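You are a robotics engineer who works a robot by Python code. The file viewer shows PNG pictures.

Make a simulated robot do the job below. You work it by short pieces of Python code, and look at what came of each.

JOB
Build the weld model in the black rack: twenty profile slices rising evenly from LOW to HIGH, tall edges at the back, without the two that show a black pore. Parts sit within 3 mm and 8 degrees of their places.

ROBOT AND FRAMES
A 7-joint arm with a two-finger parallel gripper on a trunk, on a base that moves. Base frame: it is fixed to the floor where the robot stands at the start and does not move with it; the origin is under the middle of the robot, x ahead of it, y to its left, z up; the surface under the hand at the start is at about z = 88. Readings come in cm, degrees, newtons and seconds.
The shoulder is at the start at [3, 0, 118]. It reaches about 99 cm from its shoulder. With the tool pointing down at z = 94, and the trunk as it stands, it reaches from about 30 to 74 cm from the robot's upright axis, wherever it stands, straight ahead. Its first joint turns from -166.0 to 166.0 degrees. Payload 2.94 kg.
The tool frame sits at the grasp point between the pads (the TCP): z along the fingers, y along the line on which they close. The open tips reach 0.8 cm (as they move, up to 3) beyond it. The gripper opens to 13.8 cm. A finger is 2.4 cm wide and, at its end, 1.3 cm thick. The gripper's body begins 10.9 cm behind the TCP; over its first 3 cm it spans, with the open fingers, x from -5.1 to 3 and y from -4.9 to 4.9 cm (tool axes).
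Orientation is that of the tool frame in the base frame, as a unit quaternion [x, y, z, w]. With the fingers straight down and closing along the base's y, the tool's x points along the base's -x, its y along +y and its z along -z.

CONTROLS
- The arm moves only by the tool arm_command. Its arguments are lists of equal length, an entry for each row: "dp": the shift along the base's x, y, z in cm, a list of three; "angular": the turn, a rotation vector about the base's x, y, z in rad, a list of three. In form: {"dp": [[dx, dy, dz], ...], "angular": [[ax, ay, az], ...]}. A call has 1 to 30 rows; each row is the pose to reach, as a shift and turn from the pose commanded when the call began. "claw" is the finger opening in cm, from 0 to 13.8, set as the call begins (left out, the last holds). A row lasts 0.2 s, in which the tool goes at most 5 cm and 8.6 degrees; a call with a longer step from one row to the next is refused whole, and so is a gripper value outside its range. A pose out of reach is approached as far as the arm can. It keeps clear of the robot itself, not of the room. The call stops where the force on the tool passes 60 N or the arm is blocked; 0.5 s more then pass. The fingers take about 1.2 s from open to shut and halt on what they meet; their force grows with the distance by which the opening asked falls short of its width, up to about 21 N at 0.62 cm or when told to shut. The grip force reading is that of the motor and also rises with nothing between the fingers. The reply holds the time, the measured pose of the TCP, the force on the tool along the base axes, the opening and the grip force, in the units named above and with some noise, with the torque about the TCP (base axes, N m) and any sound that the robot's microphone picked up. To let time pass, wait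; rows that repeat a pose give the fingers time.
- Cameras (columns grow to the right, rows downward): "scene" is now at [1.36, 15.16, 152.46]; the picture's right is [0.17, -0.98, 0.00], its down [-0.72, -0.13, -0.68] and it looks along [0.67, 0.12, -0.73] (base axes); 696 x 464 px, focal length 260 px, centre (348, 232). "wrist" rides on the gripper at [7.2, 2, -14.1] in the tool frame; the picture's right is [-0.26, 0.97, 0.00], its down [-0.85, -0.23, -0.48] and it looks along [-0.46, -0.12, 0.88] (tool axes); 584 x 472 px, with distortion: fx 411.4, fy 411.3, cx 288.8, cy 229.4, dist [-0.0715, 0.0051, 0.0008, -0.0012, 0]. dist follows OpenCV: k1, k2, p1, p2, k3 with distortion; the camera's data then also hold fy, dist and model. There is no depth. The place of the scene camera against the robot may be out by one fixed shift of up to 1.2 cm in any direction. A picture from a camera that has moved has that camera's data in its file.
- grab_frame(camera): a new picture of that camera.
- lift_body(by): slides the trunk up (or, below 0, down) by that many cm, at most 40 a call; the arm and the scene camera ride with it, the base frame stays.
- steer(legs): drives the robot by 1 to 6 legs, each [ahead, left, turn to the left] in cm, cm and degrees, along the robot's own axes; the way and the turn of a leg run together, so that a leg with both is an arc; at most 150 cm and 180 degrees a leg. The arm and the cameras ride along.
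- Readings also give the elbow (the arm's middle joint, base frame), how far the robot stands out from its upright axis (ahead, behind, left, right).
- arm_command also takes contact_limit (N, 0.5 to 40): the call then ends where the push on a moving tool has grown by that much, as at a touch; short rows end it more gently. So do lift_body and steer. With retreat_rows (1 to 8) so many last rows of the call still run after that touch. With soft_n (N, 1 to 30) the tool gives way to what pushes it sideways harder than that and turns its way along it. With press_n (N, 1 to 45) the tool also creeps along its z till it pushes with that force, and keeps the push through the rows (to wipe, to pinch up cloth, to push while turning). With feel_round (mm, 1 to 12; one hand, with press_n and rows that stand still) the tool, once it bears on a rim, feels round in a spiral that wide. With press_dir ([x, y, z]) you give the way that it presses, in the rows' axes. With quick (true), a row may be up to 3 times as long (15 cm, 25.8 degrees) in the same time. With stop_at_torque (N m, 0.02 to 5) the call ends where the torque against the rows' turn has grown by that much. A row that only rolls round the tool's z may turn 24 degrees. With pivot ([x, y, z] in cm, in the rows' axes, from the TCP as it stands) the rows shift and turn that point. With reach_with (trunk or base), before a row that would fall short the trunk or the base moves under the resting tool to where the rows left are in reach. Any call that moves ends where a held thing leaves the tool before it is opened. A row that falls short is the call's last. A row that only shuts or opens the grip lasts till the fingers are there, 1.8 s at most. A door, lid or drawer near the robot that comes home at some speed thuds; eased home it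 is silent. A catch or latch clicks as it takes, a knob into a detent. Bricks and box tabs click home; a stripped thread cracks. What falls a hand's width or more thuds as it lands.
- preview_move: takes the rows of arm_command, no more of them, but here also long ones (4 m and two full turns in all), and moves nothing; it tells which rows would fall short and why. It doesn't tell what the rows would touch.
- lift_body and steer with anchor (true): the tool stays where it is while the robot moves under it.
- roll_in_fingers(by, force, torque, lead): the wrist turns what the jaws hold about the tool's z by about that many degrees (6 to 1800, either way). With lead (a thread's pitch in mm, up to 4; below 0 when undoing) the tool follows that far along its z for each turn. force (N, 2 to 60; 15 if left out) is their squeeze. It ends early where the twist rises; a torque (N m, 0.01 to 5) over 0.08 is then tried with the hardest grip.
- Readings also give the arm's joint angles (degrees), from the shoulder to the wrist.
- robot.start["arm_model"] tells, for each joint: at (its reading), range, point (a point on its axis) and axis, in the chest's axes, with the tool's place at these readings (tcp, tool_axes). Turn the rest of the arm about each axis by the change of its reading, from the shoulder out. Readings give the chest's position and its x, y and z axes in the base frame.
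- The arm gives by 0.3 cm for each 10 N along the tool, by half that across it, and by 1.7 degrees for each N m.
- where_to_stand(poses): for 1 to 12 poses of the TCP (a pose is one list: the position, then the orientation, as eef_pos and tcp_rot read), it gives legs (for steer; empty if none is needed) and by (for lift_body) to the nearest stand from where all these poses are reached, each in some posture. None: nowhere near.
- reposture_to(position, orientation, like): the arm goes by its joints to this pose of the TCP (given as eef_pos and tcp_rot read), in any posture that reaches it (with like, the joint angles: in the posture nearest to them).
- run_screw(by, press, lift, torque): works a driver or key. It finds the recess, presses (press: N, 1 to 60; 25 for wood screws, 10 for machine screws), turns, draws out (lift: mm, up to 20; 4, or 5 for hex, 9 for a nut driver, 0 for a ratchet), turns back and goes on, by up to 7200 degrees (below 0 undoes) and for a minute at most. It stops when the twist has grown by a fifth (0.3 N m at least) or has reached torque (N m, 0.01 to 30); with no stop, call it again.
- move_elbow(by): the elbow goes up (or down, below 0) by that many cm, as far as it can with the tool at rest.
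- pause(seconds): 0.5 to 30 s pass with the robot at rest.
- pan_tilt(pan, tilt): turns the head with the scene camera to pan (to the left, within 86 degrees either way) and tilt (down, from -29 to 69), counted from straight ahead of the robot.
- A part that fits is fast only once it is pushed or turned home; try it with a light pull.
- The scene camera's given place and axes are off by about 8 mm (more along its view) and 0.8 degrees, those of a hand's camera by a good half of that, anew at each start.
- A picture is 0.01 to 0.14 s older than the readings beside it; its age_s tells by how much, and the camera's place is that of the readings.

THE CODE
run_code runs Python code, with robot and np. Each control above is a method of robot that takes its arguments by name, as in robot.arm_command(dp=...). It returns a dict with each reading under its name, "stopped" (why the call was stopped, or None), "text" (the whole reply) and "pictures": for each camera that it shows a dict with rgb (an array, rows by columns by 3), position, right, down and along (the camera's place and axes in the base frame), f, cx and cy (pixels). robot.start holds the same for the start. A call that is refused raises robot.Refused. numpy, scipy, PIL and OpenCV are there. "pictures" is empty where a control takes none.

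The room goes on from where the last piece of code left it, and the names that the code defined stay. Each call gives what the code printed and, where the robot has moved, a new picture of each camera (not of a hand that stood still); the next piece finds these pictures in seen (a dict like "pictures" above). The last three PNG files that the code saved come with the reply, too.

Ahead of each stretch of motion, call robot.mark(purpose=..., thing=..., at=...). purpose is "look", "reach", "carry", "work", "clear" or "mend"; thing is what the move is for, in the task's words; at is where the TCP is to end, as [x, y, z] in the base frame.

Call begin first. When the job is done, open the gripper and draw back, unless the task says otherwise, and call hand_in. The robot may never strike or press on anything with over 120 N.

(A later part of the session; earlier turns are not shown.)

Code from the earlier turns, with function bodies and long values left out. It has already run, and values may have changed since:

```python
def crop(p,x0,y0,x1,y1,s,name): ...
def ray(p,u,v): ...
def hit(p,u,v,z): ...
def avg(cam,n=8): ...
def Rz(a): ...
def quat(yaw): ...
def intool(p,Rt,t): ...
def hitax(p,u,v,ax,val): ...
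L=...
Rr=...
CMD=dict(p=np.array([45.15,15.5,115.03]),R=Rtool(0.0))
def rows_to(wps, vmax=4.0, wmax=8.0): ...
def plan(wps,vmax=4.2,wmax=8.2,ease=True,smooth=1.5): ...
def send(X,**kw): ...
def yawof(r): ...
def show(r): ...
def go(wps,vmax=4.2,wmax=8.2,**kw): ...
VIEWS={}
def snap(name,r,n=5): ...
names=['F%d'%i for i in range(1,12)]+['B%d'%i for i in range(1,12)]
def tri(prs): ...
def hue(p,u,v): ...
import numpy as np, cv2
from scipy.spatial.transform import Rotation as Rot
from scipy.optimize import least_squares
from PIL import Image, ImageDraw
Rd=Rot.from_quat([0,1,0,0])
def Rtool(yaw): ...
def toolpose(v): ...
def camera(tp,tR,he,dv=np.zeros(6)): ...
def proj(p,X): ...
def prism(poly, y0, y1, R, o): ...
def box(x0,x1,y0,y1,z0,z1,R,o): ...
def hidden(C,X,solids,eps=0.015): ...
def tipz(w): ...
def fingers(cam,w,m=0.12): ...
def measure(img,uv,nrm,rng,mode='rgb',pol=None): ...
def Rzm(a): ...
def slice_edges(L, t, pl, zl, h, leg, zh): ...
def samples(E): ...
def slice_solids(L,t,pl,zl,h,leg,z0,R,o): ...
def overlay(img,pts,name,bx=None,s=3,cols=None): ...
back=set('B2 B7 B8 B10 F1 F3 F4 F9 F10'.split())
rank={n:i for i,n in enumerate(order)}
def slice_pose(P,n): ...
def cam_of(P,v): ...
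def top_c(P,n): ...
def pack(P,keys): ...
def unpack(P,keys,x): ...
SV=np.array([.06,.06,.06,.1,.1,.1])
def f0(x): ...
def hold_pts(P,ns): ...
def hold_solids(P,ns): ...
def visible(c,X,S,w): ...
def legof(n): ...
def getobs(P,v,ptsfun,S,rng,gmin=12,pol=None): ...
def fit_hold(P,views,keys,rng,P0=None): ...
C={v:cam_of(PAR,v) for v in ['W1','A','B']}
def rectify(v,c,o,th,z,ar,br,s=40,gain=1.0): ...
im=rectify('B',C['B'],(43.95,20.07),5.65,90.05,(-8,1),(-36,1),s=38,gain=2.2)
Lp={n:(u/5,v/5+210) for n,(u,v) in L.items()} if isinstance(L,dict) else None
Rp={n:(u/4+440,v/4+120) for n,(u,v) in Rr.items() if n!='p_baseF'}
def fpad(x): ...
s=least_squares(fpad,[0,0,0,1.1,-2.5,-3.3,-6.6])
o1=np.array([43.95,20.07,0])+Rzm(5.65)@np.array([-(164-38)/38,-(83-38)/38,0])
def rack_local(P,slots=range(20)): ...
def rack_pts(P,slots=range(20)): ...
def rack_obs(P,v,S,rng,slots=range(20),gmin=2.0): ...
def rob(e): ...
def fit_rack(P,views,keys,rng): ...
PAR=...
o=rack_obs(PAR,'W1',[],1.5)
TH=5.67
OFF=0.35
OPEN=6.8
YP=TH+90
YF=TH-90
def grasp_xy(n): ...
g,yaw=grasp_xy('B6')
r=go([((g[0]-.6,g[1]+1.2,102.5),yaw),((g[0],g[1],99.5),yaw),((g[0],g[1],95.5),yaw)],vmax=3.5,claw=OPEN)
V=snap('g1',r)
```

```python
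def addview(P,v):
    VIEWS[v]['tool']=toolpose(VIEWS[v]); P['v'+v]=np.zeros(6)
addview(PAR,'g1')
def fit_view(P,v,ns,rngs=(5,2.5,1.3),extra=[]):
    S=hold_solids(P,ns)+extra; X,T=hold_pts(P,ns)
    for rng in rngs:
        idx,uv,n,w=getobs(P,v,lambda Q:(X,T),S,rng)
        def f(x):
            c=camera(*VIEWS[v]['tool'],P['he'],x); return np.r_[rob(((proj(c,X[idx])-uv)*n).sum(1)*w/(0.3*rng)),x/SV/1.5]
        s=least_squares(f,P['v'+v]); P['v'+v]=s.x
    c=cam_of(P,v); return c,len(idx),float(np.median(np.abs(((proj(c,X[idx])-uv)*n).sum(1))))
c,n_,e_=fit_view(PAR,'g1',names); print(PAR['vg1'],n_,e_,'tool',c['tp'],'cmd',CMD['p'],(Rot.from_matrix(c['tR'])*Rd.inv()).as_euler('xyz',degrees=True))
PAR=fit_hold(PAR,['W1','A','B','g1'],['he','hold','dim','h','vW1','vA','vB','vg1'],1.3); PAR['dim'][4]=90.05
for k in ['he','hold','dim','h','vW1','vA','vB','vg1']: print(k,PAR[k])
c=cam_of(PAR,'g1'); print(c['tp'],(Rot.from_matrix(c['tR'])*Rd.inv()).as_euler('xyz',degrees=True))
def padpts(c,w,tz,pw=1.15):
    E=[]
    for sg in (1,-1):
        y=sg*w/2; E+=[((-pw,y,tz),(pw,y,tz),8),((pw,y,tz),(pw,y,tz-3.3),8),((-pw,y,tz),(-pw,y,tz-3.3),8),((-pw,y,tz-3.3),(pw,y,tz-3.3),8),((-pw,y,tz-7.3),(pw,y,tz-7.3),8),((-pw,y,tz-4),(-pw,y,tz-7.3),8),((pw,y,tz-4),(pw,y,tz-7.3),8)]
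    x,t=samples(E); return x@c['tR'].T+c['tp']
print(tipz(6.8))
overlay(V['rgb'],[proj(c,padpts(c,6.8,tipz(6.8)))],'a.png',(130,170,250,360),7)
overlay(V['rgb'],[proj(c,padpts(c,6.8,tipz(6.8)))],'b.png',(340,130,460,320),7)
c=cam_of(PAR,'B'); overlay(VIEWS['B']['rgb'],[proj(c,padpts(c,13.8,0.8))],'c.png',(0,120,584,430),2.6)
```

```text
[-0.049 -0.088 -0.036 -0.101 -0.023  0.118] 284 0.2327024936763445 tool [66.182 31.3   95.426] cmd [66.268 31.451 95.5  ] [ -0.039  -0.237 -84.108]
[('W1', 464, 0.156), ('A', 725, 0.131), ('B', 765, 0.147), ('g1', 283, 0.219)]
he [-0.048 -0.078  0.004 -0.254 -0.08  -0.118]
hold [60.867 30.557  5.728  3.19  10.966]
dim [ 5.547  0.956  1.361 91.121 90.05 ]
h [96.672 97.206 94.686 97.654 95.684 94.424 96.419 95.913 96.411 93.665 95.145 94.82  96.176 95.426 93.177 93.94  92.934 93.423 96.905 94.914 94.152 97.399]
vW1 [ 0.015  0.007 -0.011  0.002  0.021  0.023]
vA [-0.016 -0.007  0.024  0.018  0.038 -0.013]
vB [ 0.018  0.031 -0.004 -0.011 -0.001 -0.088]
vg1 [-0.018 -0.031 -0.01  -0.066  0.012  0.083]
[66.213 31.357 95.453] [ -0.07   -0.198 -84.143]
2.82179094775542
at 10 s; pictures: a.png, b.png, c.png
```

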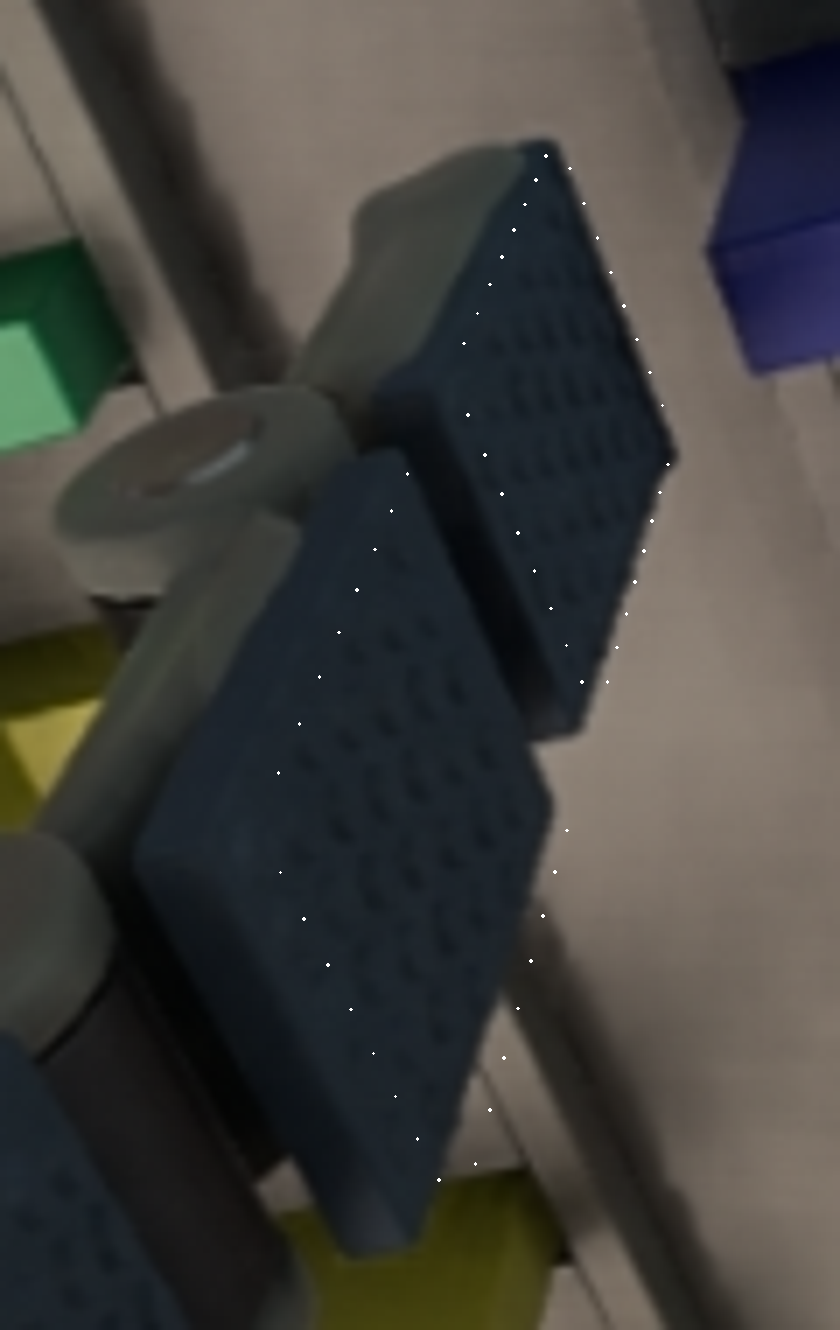

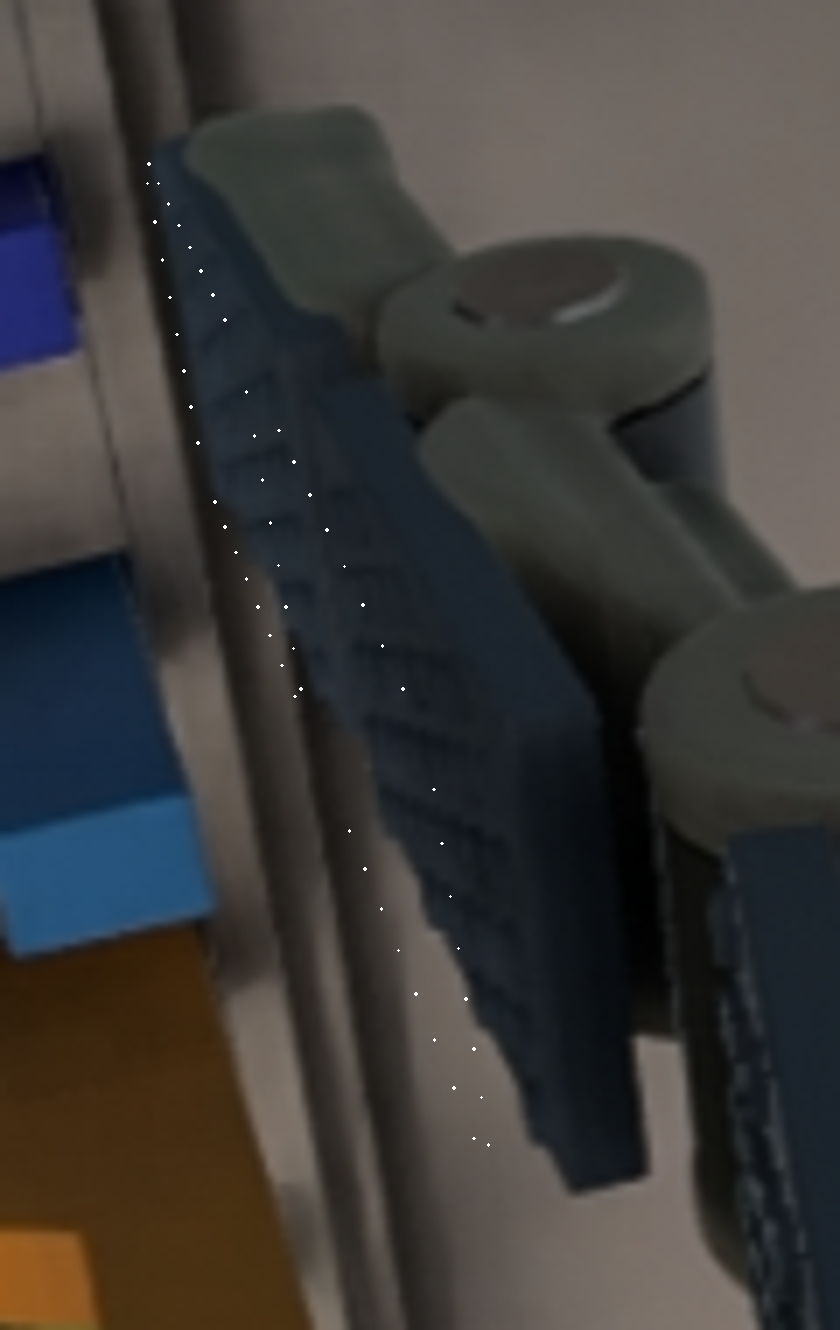

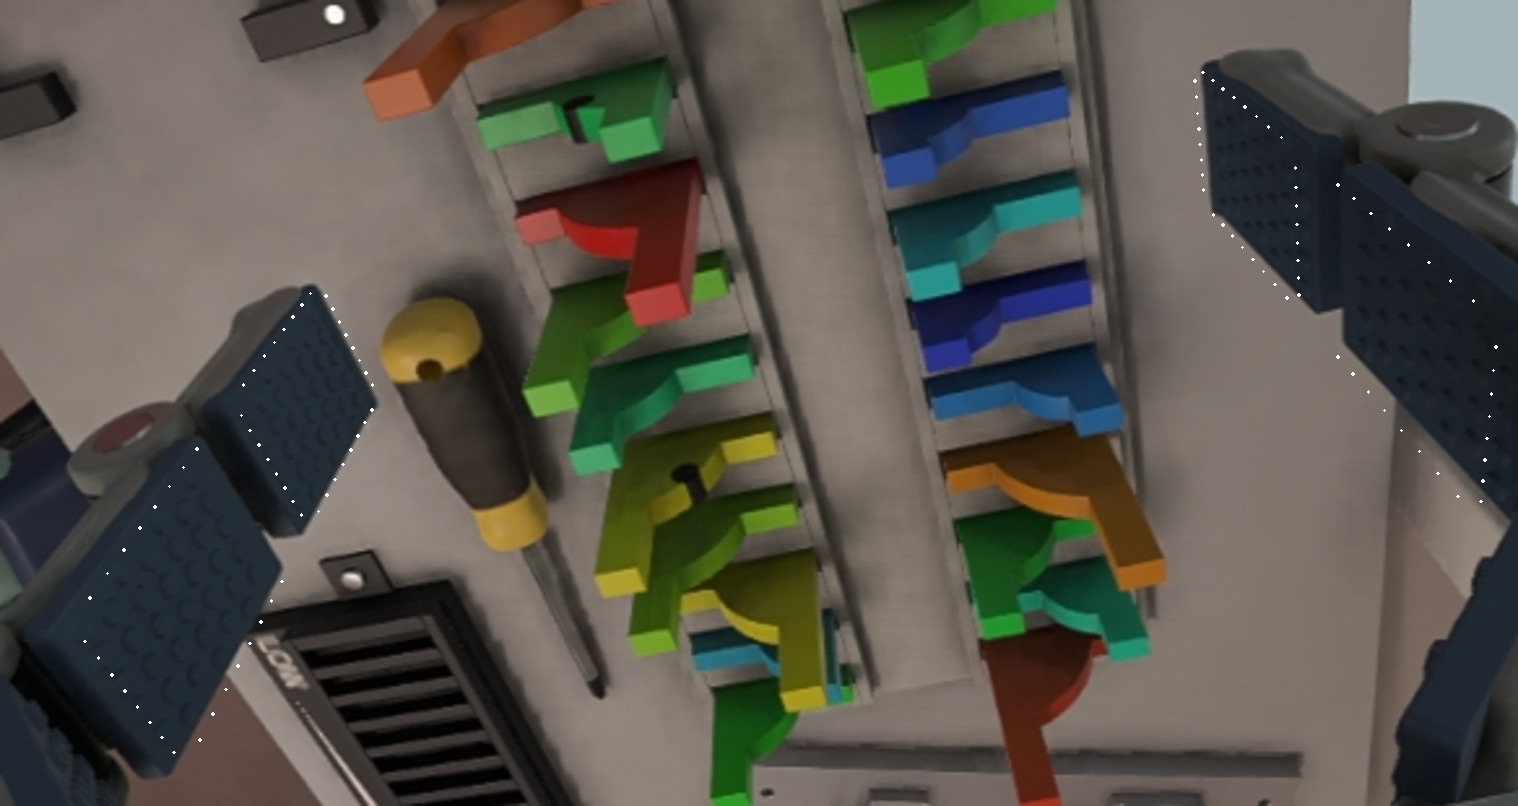

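```python
TH=5.70; E1=Rzm(TH)[:,0]; E2=Rzm(TH)[:,1]; YP=TH+90; YF=TH-90
def yaw_m(R): return (Rot.from_matrix(R)*Rd.inv()).as_euler('xyz',degrees=True)
c=cam_of(PAR,'g1'); g,yaw=grasp_xy('B6'); g[2]=93.22
tgt=CMD['p']+(g-c['tp']); ty=CMD['yaw']+(yaw-yaw_m(c['tR'])[2]); print(tgt,ty)
r=go([(tgt,ty)],vmax=0.6,contact_limit=5)
V=snap('g1b',r); addview(PAR,'g1b'); c,n_,e_=fit_view(PAR,'g1b',names); print(n_,e_,c['tp'],yaw_m(c['tR']),'want',g)
crop(V,150,110,450,330,4.5,'a.png')
```

```text
[66.347 31.549 93.267] -84.48680727325007
t 11.9 cmd [66.347 31.549 93.267] -84.49 eef [66.31 31.5  93.17] rpy [ -0.09  -0.24 -84.16] F [-0.4, -1.0, -0.6] w 6.76 0.1 stop None
235 0.2650033639857802 [66.29  31.5   93.153] [ -0.05   -0.255 -84.16 ] want [66.292 31.454 93.22 ]
at 12 s; pictures: scene, wrist, a.png
```

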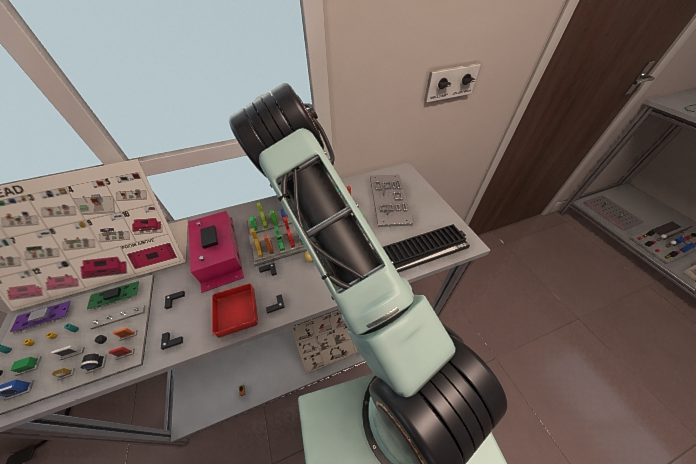

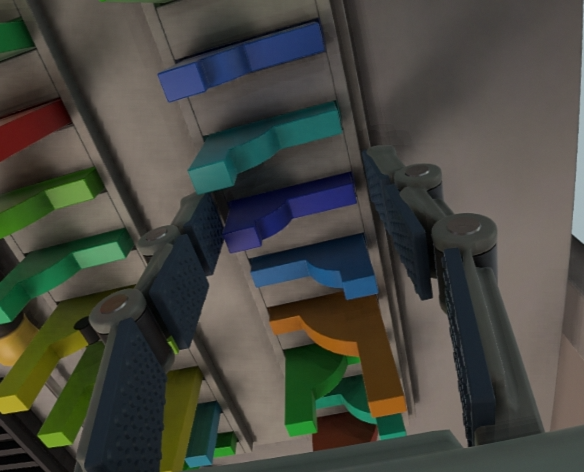

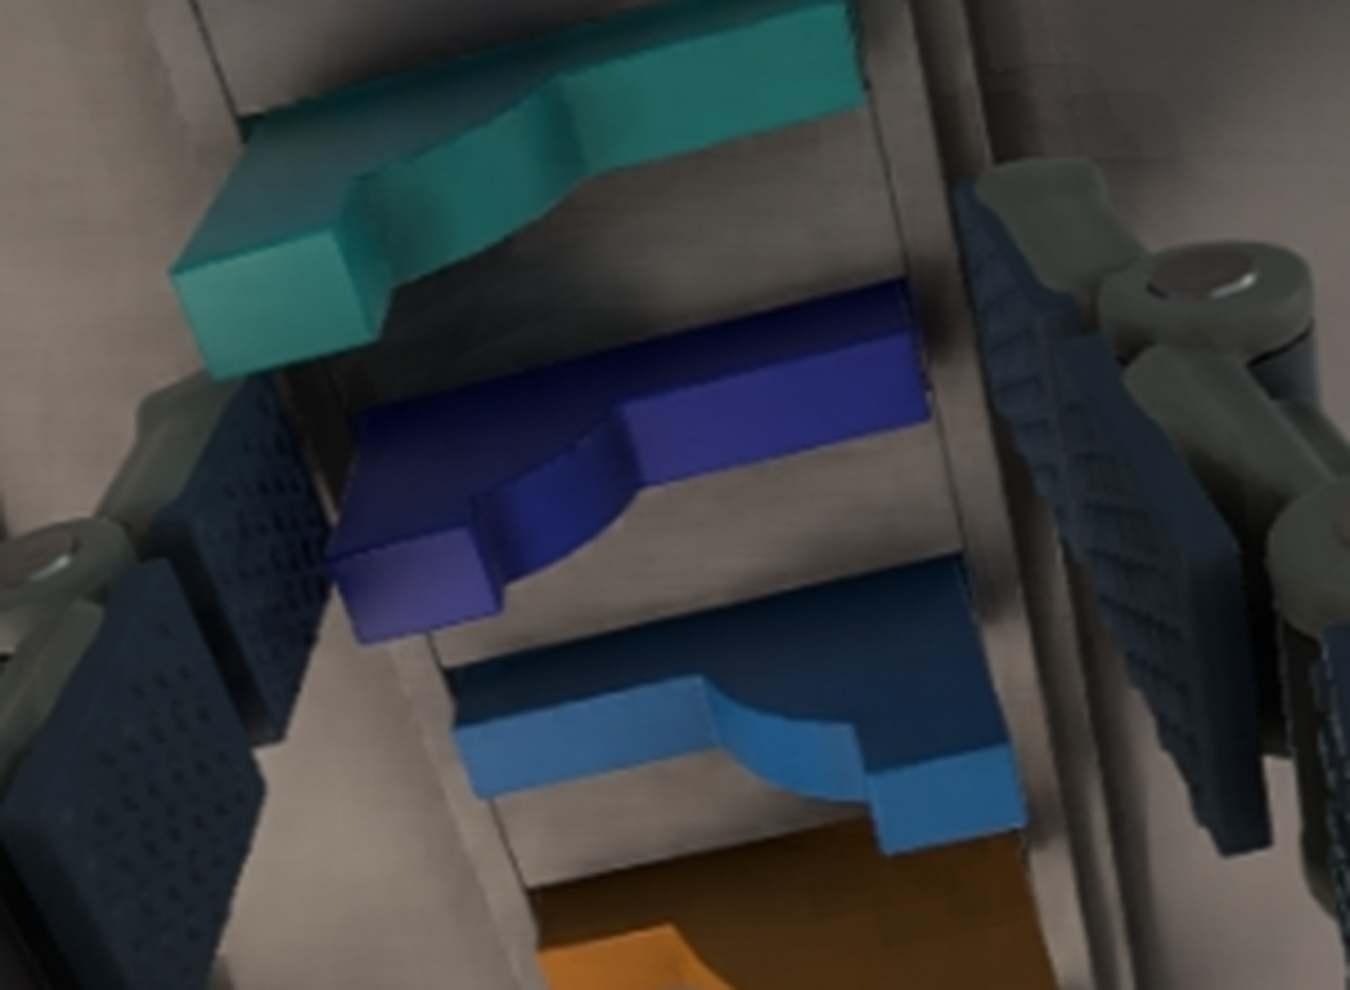

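```python
def hold_still(n=1,**kw):
    X=np.tile(np.r_[CMD['p'],CMD['yaw']],(n,1)); r=send(X,**kw); show(r); return r
r=hold_still(1,claw=4.8); print(r['torque'])
V=snap('g1c',r); addview(PAR,'g1c'); c,n_,e_=fit_view(PAR,'g1c',names); print(n_,e_,c['tp'],yaw_m(c['tR']))
crop(V,150,110,450,330,4.5,'a.png')
```

```text
t 12.4 cmd [66.347 31.549 93.267] -84.49 eef [66.3  31.51 93.18] rpy [ -0.01  -0.16 -84.65] F [0.2, -0.1, 0.2] w 5.6 15.6 stop None
[0.0, 0.0, 0.01]
195 0.22737724253594177 [66.274 31.509 93.17 ] [  0.002  -0.26  -84.652]
at 12 s; pictures: scene, wrist, a.png
```

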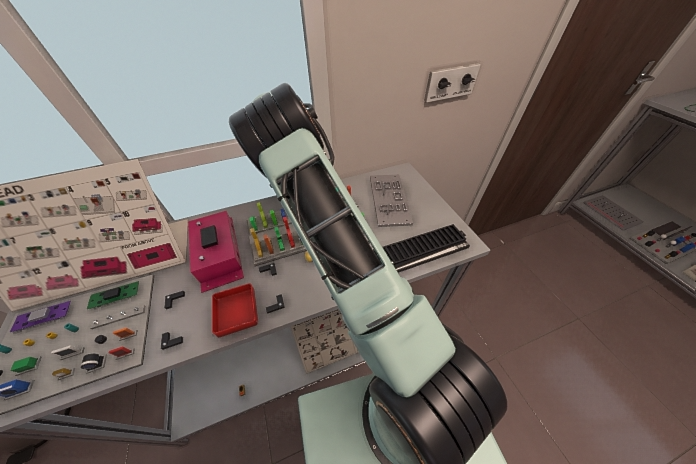

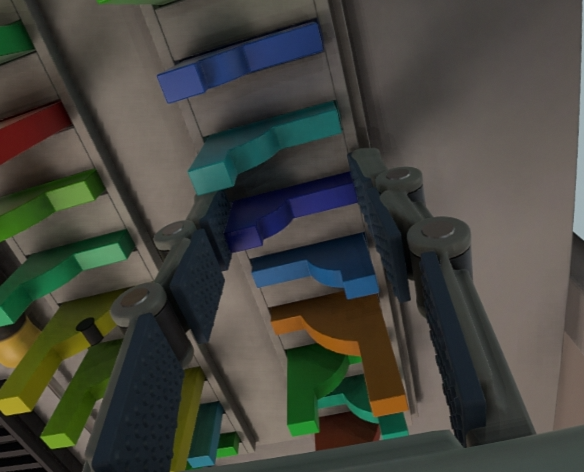

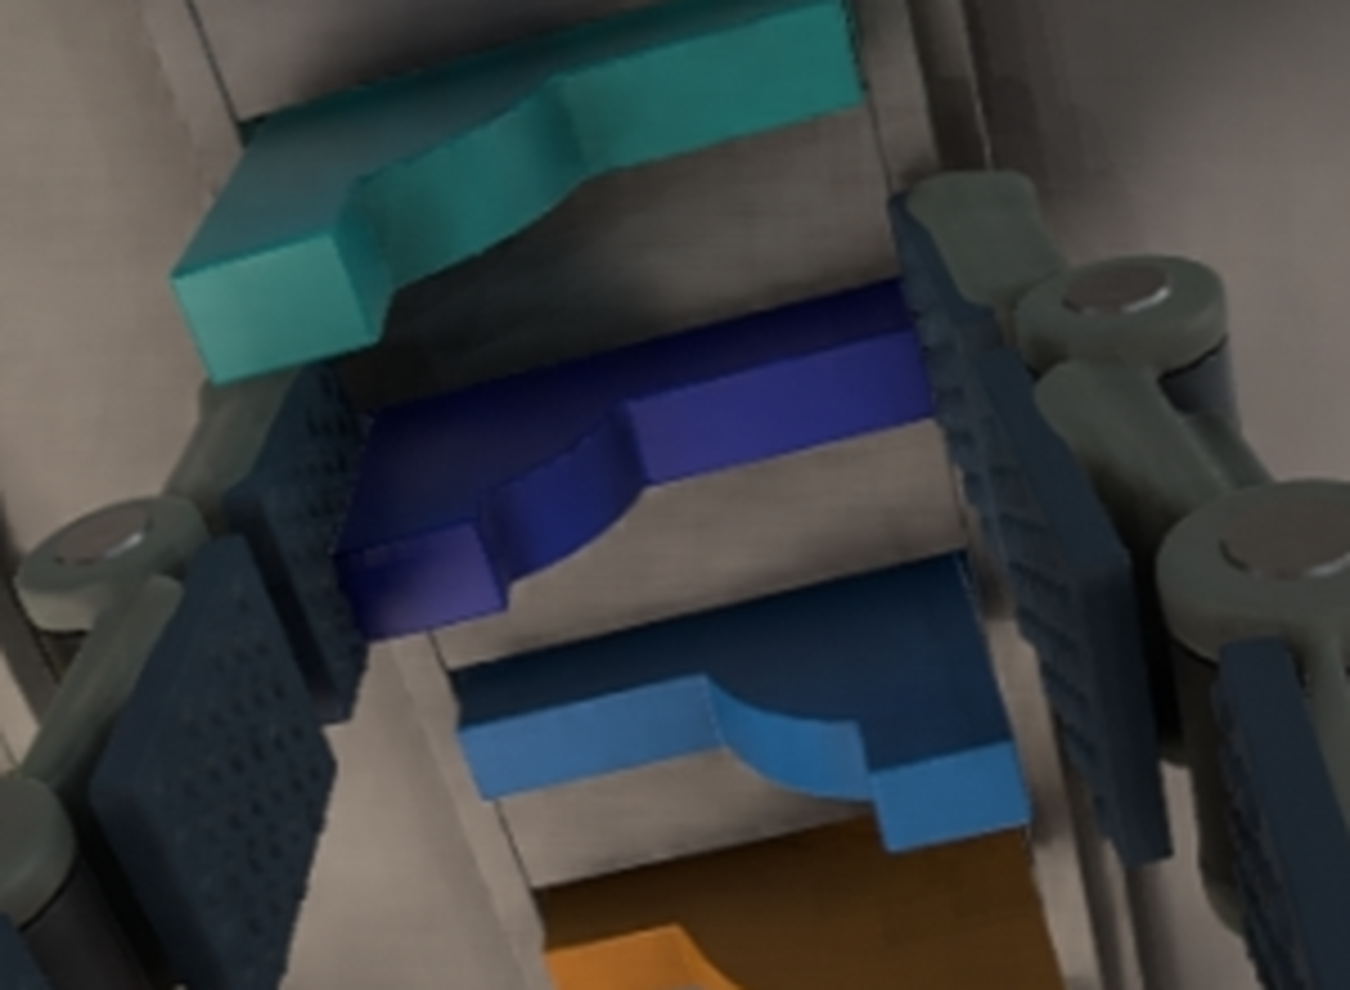

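```python
HT={n:3.42+0.25*rank[n] for n in names}   # full slice heights (to be checked)
inhold=set(names); placed=[]
def slot_c(k):
    return PAR['rack'][:3]+Rzm(PAR['rack'][3])@np.array([0,-k*1.7,0])
def place_xy(k):
    o=slot_c(k); return np.r_[o[:2],0]+OFF*Rtool(YP).apply([1,0,0])
def rounded(pts,rad):
    pts=[np.array(p,float) for p in pts]; out=[pts[0]]
    for i in range(1,len(pts)-1):
        a,b,c=pts[i-1:i+2]; la=np.linalg.norm((b-a)[:3]); lc=np.linalg.norm((c-b)[:3]); rr=rad[i-1]
        p0=b+(a-b)*min(rr/la,.5); p1=b+(c-b)*min(rr/lc,.5)
        for u in np.linspace(0,1,9): out.append((1-u)**2*p0+2*u*(1-u)*b+u*u*p1)
    out.append(pts[-1]); return np.array(out)
def timed(path,vmax=4.4,wmax=8.45,w0=(.3,.7),w1=(.6,.25)):
    D=np.diff(path,axis=0); seg=np.maximum(np.maximum(np.linalg.norm(D[:,:3],axis=1)/vmax,np.abs(D[:,3])/wmax),1e-6)
    s=np.r_[0,np.cumsum(seg)];T=s[-1]; nm=max(int(np.ceil(T-sum(w0)-sum(w1))),0)
    w=np.r_[w0,np.ones(nm),w1]; tt=np.cumsum(w)/w.sum()*T
    return np.stack([np.interp(tt,s,path[:,k]) for k in range(4)],1)
def obstacles(skip=None):
    O=[]
    for n in inhold:
        if n!=skip: R,o=slice_pose(PAR,n); O.append((n,R,o,89.5+HT[n]))
    for k,n in enumerate(placed):
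        if n!=skip: o=slot_c(k).copy();o[2]=0; O.append((n,Rzm(TH),o,89.5+HT[n]))
    return O
def clearance(X,w,held=None):
    # least distance of finger and held-slice points to the slices (each taken as a full box) along the rows
    tz=tipz(w); P=[]
    for sg in (1,-1):
        for z,yo,xo in [(tz,1.3,1.2),(tz-1.5,1.3,1.2),(tz-3.6,2.1,1.3),(tz-5.5,2.1,1.3),(tz-7.8,2.2,1.5)]:
            P+=[(x,sg*(w/2+y),z) for x in (-xo,0,xo) for y in ((0,yo) if xo==1.2 else (0.3,yo))]
    if held: P+=[(-OFF+x,y,z) for x in (-.5,.5) for y in np.linspace(-2.8,2.8,7) for z in (3.7,2.2)]
    P=np.array(P); full=np.vstack([np.r_[CMD['p'],CMD['yaw']],X]); u=np.linspace(0,len(X),len(X)*5+1)
    F=np.stack([np.interp(u,np.arange(len(full)),full[:,k]) for k in range(4)],1); best=(9,None,None)
    W=np.array([Rtool(f[3]).apply(P)+f[:3] for f in F])
    for n,R,o,top in obstacles(held):
        Lc=(W-o)@R; d=np.stack([np.abs(Lc[...,0])-2.8,np.abs(Lc[...,1])-.5,Lc[...,2]-top],-1)
        dist=np.linalg.norm(np.maximum(d,0),axis=-1)+np.minimum(d.max(-1),0); i=np.unravel_index(dist.argmin(),dist.shape)[0]
        if dist.min()<best[0]: best=(round(float(dist.min()),2),n,round(u[i],1))
    return best
def top_near(a,b,skip,rad=6.5):
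    t=90.2
    for n,R,o,top in obstacles(skip):
        for e in (-2.8,0,2.8):
            q=(o+R[:,0]*e)[:2]; ab=b[:2]-a[:2]; u=np.clip((q-a[:2])@ab/(ab@ab+1e-9),0,1)
            if np.linalg.norm(a[:2]+u*ab-q)<rad: t=max(t,top)
    return t
def carry_rows(n,k,end,yend):
    a=np.r_[CMD['p'],CMD['yaw']]; e=np.r_[end,yend]
    z1=top_near(a,e,n)+3.7+1.6; z2=max((89.5+HT[placed[-1]] if placed else 91.0)+3.7+1.6,e[2]+3)
    side=np.r_[-E2*0.6,0]
    p1=a.copy();p1[2]=z1+.6; p2=e+side;p2[2]=z2+.6
    pm=p1+(p2-p1)*0.62; pm[2]=max(z1+.4,pm[2])
    p3=e+side*.35; p3[2]=e[2]+1.2
    return timed(rounded([a,p1,pm,p2,p3,e],[2.2,4,2.2,.5]))
n='B6';k=0
e=place_xy(k); e[2]=94.6
X=carry_rows(n,k,e,YP); print(len(X),clearance(X,5.6,n)); print(X[[0,1,2,3,4,-5,-4,-3,-2,-1]])
pv=robot.preview_move(dp=[list(x[:3]-CMD['p']) for x in X],angular=[[0,0,np.radians(x[3]-CMD['yaw'])] for x in X]); print(pv['text'])
```

```text
26 (0.97, 'B5', np.float64(0.0))
[[ 66.347  31.549  94.58  -84.487]
 [ 66.347  31.549  97.642 -84.487]
 [ 66.111  31.42  101.867 -82.822]
 [ 64.923  30.772 102.753 -74.42 ]
 [ 63.734  30.125 102.787 -66.019]
 [ 43.527  19.111  99.42   76.804]
 [ 42.338  18.466  98.864  85.205]
 [ 41.143  17.885  97.904  93.606]
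 [ 40.813  18.064  95.677  95.7  ]
 [ 40.794  18.251  94.6    95.7  ]]
every row is in reach
at 12 s; pictures: scene, wrist
```

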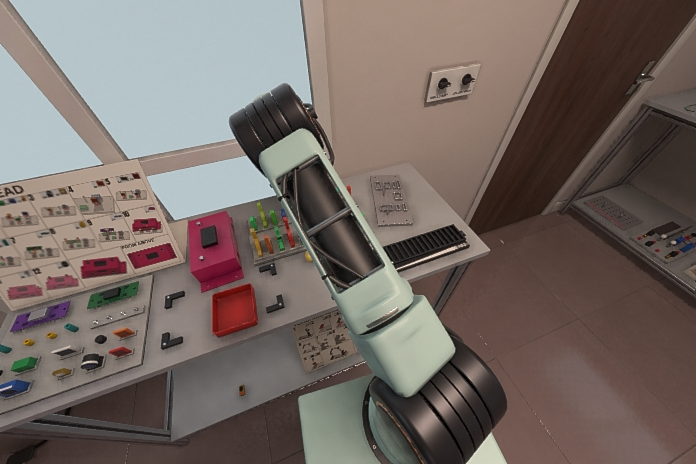

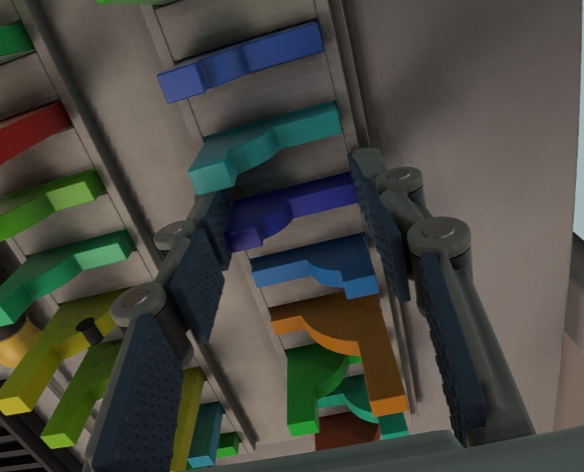

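```python
timed.__defaults__=(4.4,8.45,(.15,.35,.75),(.6,.25))
X=carry_rows(n,k,e,YP); print(len(X),clearance(X,5.6,n))
robot.mark(purpose="carry",thing="profile slice 1 (dark blue)",at=[e[0],e[1],93.2])
r=send(X); show(r); print(r['joint angles']); inhold.discard(n)
V=snap('h1',r); crop(V,0,0,584,472,2.4,'a.png'); crop(V,190,130,400,290,6,'b.png')
```

```text
27 (0.97, 'B5', np.float64(0.0))
t 18.2 cmd [40.794 18.251 94.6  ] 95.7 eef [40.81 18.17 94.24] rpy [ 0.08 -0.08 95.75] F [-0.4, -0.5, 0.2] w 5.6 20.5 stop None
[12.3, 22.2, 7.8, 128.0, -5.9, 30.2, -95.6]
at 18 s; pictures: scene, wrist, a.png, b.png
```

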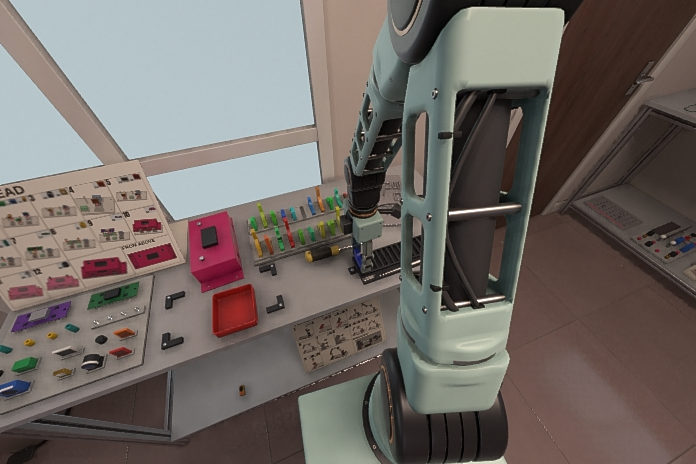

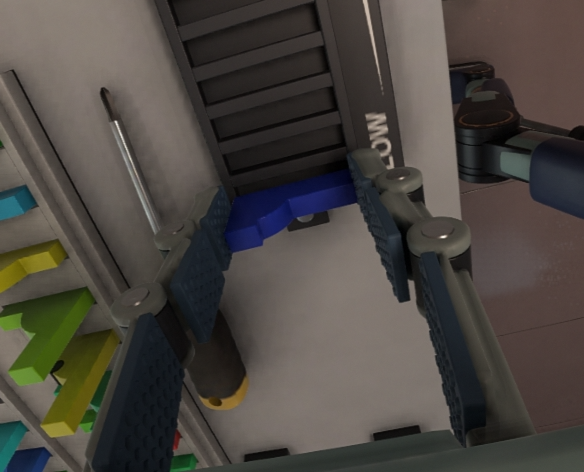

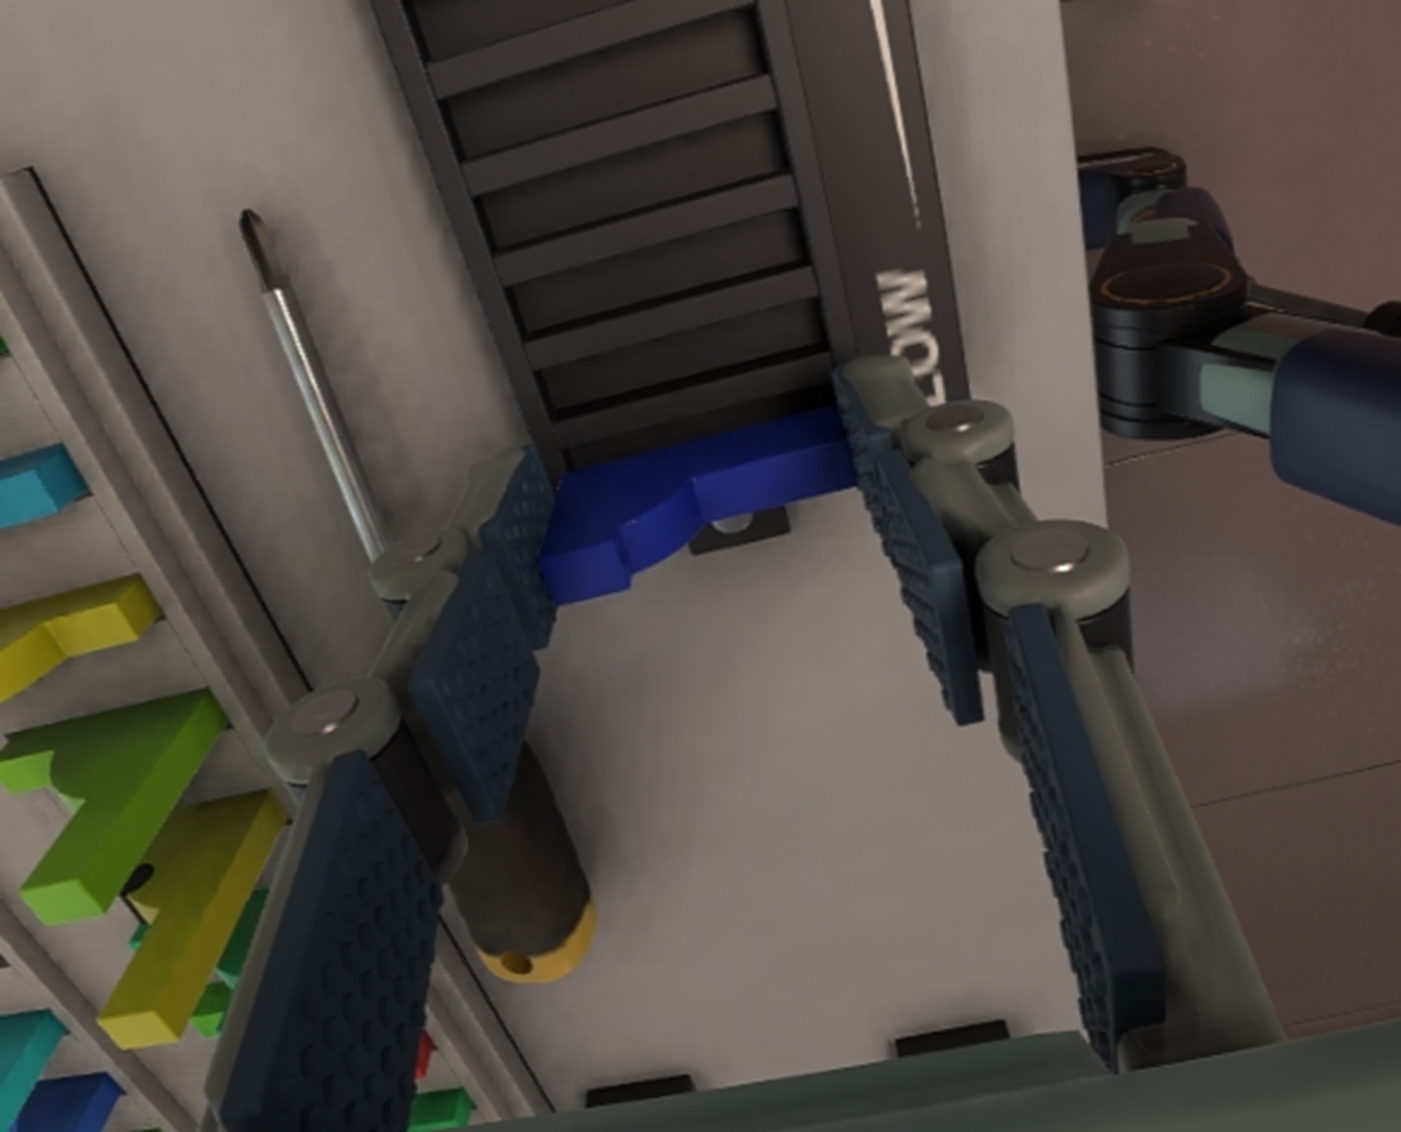

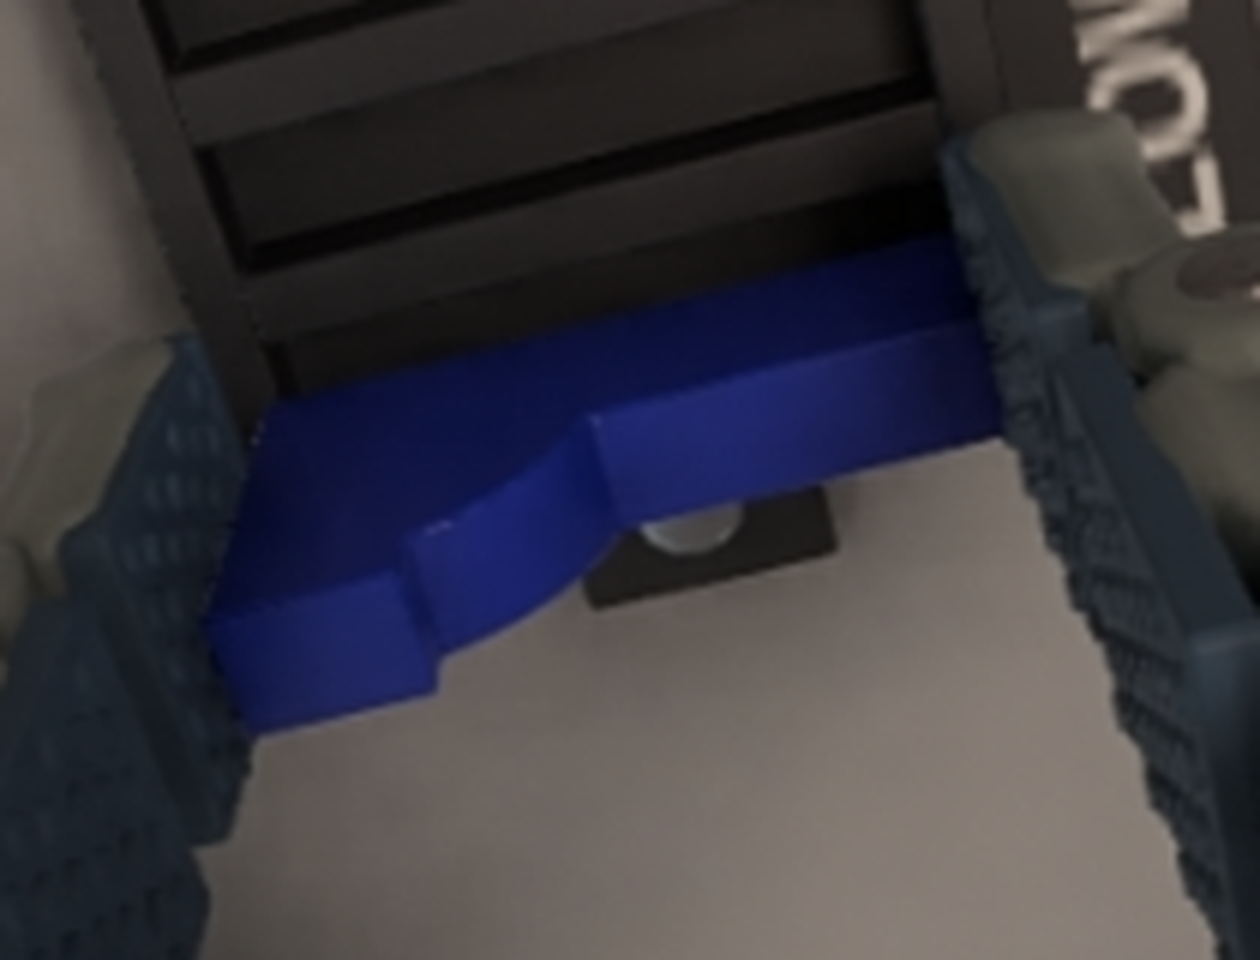

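```python
DIM=dict(L=5.57,t=0.97,pl=1.37,low=1.6)
def held_local(n):
    # slice frame: origin at centre of the low strip's top level, +x to the tall edge
    L_,t,pl=DIM['L'],DIM['t'],DIM['pl']; h=HT[n]-3.42+1.8; leg=legof(n); a=L_/2;b=t/2;xi=a-pl;E=[]
    for y in (-b,b):
        E+=[((xi,y,h),(a,y,h),6),((a,y,h),(a,y,-DIM['low']),10),((xi,y,h),(xi,y,min(leg+.15,h-.2)),5),((-a,y,0),(xi-leg-.1,y,0),9),((-a,y,0),(-a,y,-DIM['low']),4)]
    E+=[((xi,-b,h),(xi,b,h),5),((a,-b,h),(a,b,h),5),((-a,-b,0),(-a,b,0),5)]
    x,t_=samples(E); xb,tb=samples([((-a,y,-DIM['low']),(a,y,-DIM['low']),24) for y in (-b,b)])
    return np.vstack([x,xb]),np.vstack([t_,tb]),h,leg,len(x)
def grasp_rel(n,c):
    R,o=slice_pose(PAR,n); o=o+np.array([0,0,PAR['dim'][3]]); return c['tR'].T@R,c['tR'].T@(o-c['tp'])
def held_world(c,rel,d):
    R=c['tR']@Rot.from_rotvec(np.radians(d[3:6])).as_matrix()@rel[0]; return R,c['tp']+c['tR']@(rel[1]+d[:3])
def fit_held(v,n,rel,rngs=(4,2,1.3),freelow=False):
    V=VIEWS[v]; c=cam_of(PAR,v); x,t,h,leg,nb=held_local(n); d=np.zeros(7); SD=np.array([.08,.1,.04,1.0,1.0,.7,.3 if freelow else .002])
    isb=(np.arange(len(x))>=nb)[:,None]*np.array([0,0,-1.])
    if 'f32' not in V: V['f32']=V['rgb'].astype(float)
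    for rng in rngs:
        R,o=held_world(c,rel,d); X=(x+isb*d[6])@R.T+o; T=t@R.T
        S=slice_solids(DIM['L'],DIM['t'],DIM['pl'],0,h,leg,-DIM['low']-d[6],R,o)
        m=~hidden(c['position'],X,S); uv=proj(c,X); dd=proj(c,X+.05*T)-uv; ln=np.linalg.norm(dd,axis=1); m&=ln>.12; m&=uv[:,1]<420
        dd/=ln[:,None]; nr=np.stack([-dd[:,1],dd[:,0]],1); idx=np.where(m)[0]
        off,g=measure(V['f32'],uv[idx],nr[idx],rng); kk=g>6; idx=idx[kk]; q=uv[idx]+nr[idx]*off[kk,None]; nn=nr[idx]; w=np.clip(g[kk]/25,.3,1)
        def f(dv):
            R,o=held_world(c,rel,dv); return np.r_[rob(((proj(c,(x[idx]+isb[idx]*dv[6])@R.T+o)-q)*nn).sum(1)*w/(.3*rng)),dv/SD]
        d=least_squares(f,d).x
    R,o=held_world(c,rel,d); X=(x+isb*d[6])@R.T+o; e=((proj(c,X[idx])-q)*nn).sum(1)
    return dict(d=d,R=R,o=o,pts=proj(c,X[m]),q=q,err=float(np.median(np.abs(e))),n=len(idx),S=slice_solids(DIM['L']+.2,DIM['t']+.1,DIM['pl'],0,h,leg,-DIM['low']-d[6],R,o))
def placed_pose(P,k): 
    o=P['rack'][:3]+Rzm(P['rack'][3])@np.array([0,-k*1.7,0]); return Rzm(P['rack'][3]),o
def placed_solids(P):
    S=[]
    for k,n in enumerate(placed):
        R,o=placed_pose(P,k); S+=slice_solids(5.8,1.15,1.5,1.05,HT[n]-.55,legof(n)+.1,-.6,R,o)
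    return S
def fit_rackview(v,S,slots,rngs=(5,2.5,1.5),usehold=False):
    X,T=rack_pts(PAR,slots)
    for rng in rngs:
        idx,uv,nn,w=rack_obs(PAR,v,S,rng,slots)
        def f(x):
            c=camera(*VIEWS[v]['tool'],PAR['he'],x); return np.r_[rob(((proj(c,X[idx])-uv)*nn).sum(1)*w/(0.3*rng)),x/np.array([.15,.15,.15,.12,.12,.3])]
        PAR['v'+v]=least_squares(f,PAR['v'+v]).x
    c=cam_of(PAR,v); return c,len(idx),float(np.median(np.abs(((proj(c,X[idx])-uv)*nn).sum(1)))),proj(c,X),uv
rel=grasp_rel('B6',cam_of(PAR,'g1c')); print(rel)
addview(PAR,'h1')
H=fit_held('h1','B6',rel,freelow=True); print(H['d'],H['err'],H['n'])
c,n_,e_,pp,qq=fit_rackview('h1',H['S'],range(0,8)); print(PAR['vh1'],n_,e_,c['tp'],yaw_m(c['tR']))
H=fit_held('h1','B6',rel,freelow=True)
def in_slot(H,k):
    R,o=placed_pose(PAR,k); b=H['o']+H['R']@np.array([0,0,-DIM['low']]); return R.T@(b-o),Rot.from_matrix(R.T@H['R']).as_euler('xyz',degrees=True)
print(in_slot(H,0))
overlay(VIEWS['h1']['rgb'],[pp,qq,H['pts'],H['q']],'a.png',(160,0,400,270),5)
```

```text
(array([[-0.007, -1.   , -0.005],
       [-1.   ,  0.007,  0.   ],
       [-0.   ,  0.005, -1.   ]]), array([-0.397,  0.015,  2.05 ]))
[ 0.008  0.031  0.026 -0.111 -0.452  0.139  0.11 ] 0.17051234407671678 92
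[ 0.02   0.002  0.05   0.004 -0.002  0.121] 27 0.12094799626305355 [40.936 18.221 94.402] [ 0.04  -0.055 95.824]
(array([0.086, 0.003, 0.61 ]), array([0.248, 0.148, 0.376]))
at 18 s; pictures: a.png
```

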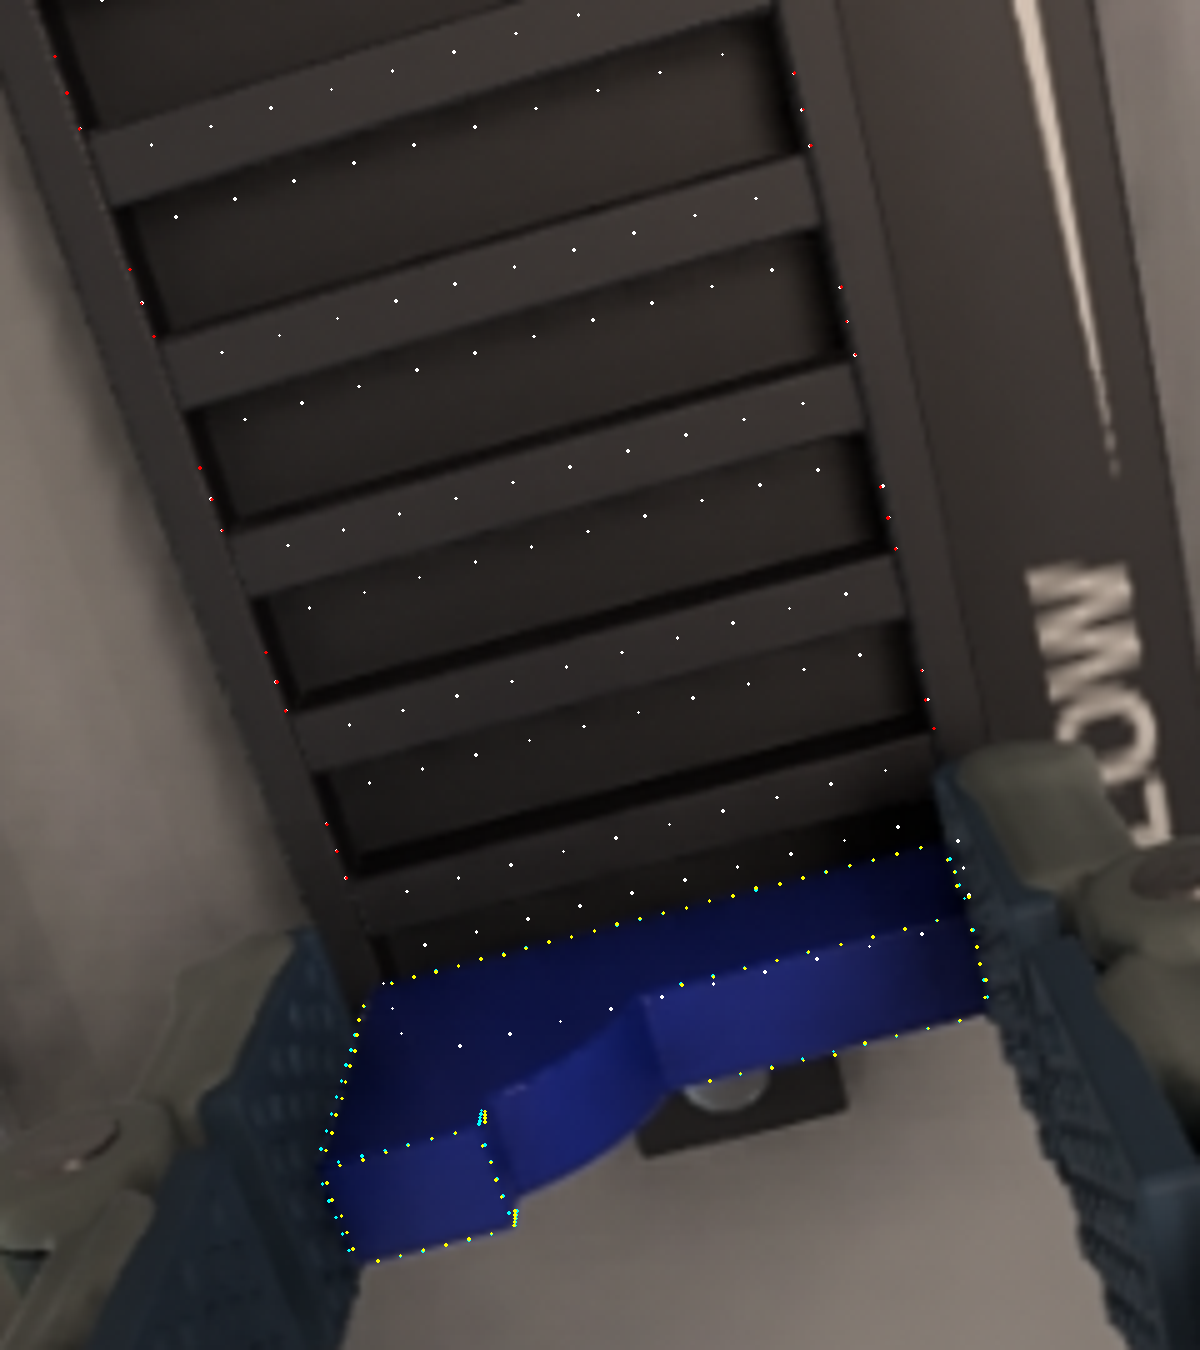

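```python
for v in ['W1','A','B','g1','g1b']: VIEWS[v]['in']=list(names); VIEWS[v]['extra']=[]; VIEWS[v]['slots']=range(20) if v in ('W1','A','B','g1') else range(0)
VIEWS['h1']['in']=[n for n in names if n!='B6']; VIEWS['h1']['extra']=H['S']; VIEWS['h1']['slots']=range(8)
PAR['vh1']=np.zeros(6); PAR['vh1'][:3]=0.27*E2
c,n_,e_,pp,qq=fit_rackview('h1',H['S'],range(0,8)); print(PAR['vh1'],n_,e_,c['tp'],yaw_m(c['tR']))
X,T=hold_pts(PAR,VIEWS['h1']['in']); m=visible(c,X,hold_solids(PAR,VIEWS['h1']['in']),5.6)
overlay(VIEWS['h1']['rgb'],[pp,qq,proj(c,X[m])],'a.png',(0,0,400,472),3)
```

```text
[ 0.004  0.227  0.099  0.005  0.008 -0.048] 118 0.16488509358224035 [40.92  18.445 94.45 ] [ 0.049 -0.057 95.655]
at 18 s; pictures: a.png
```

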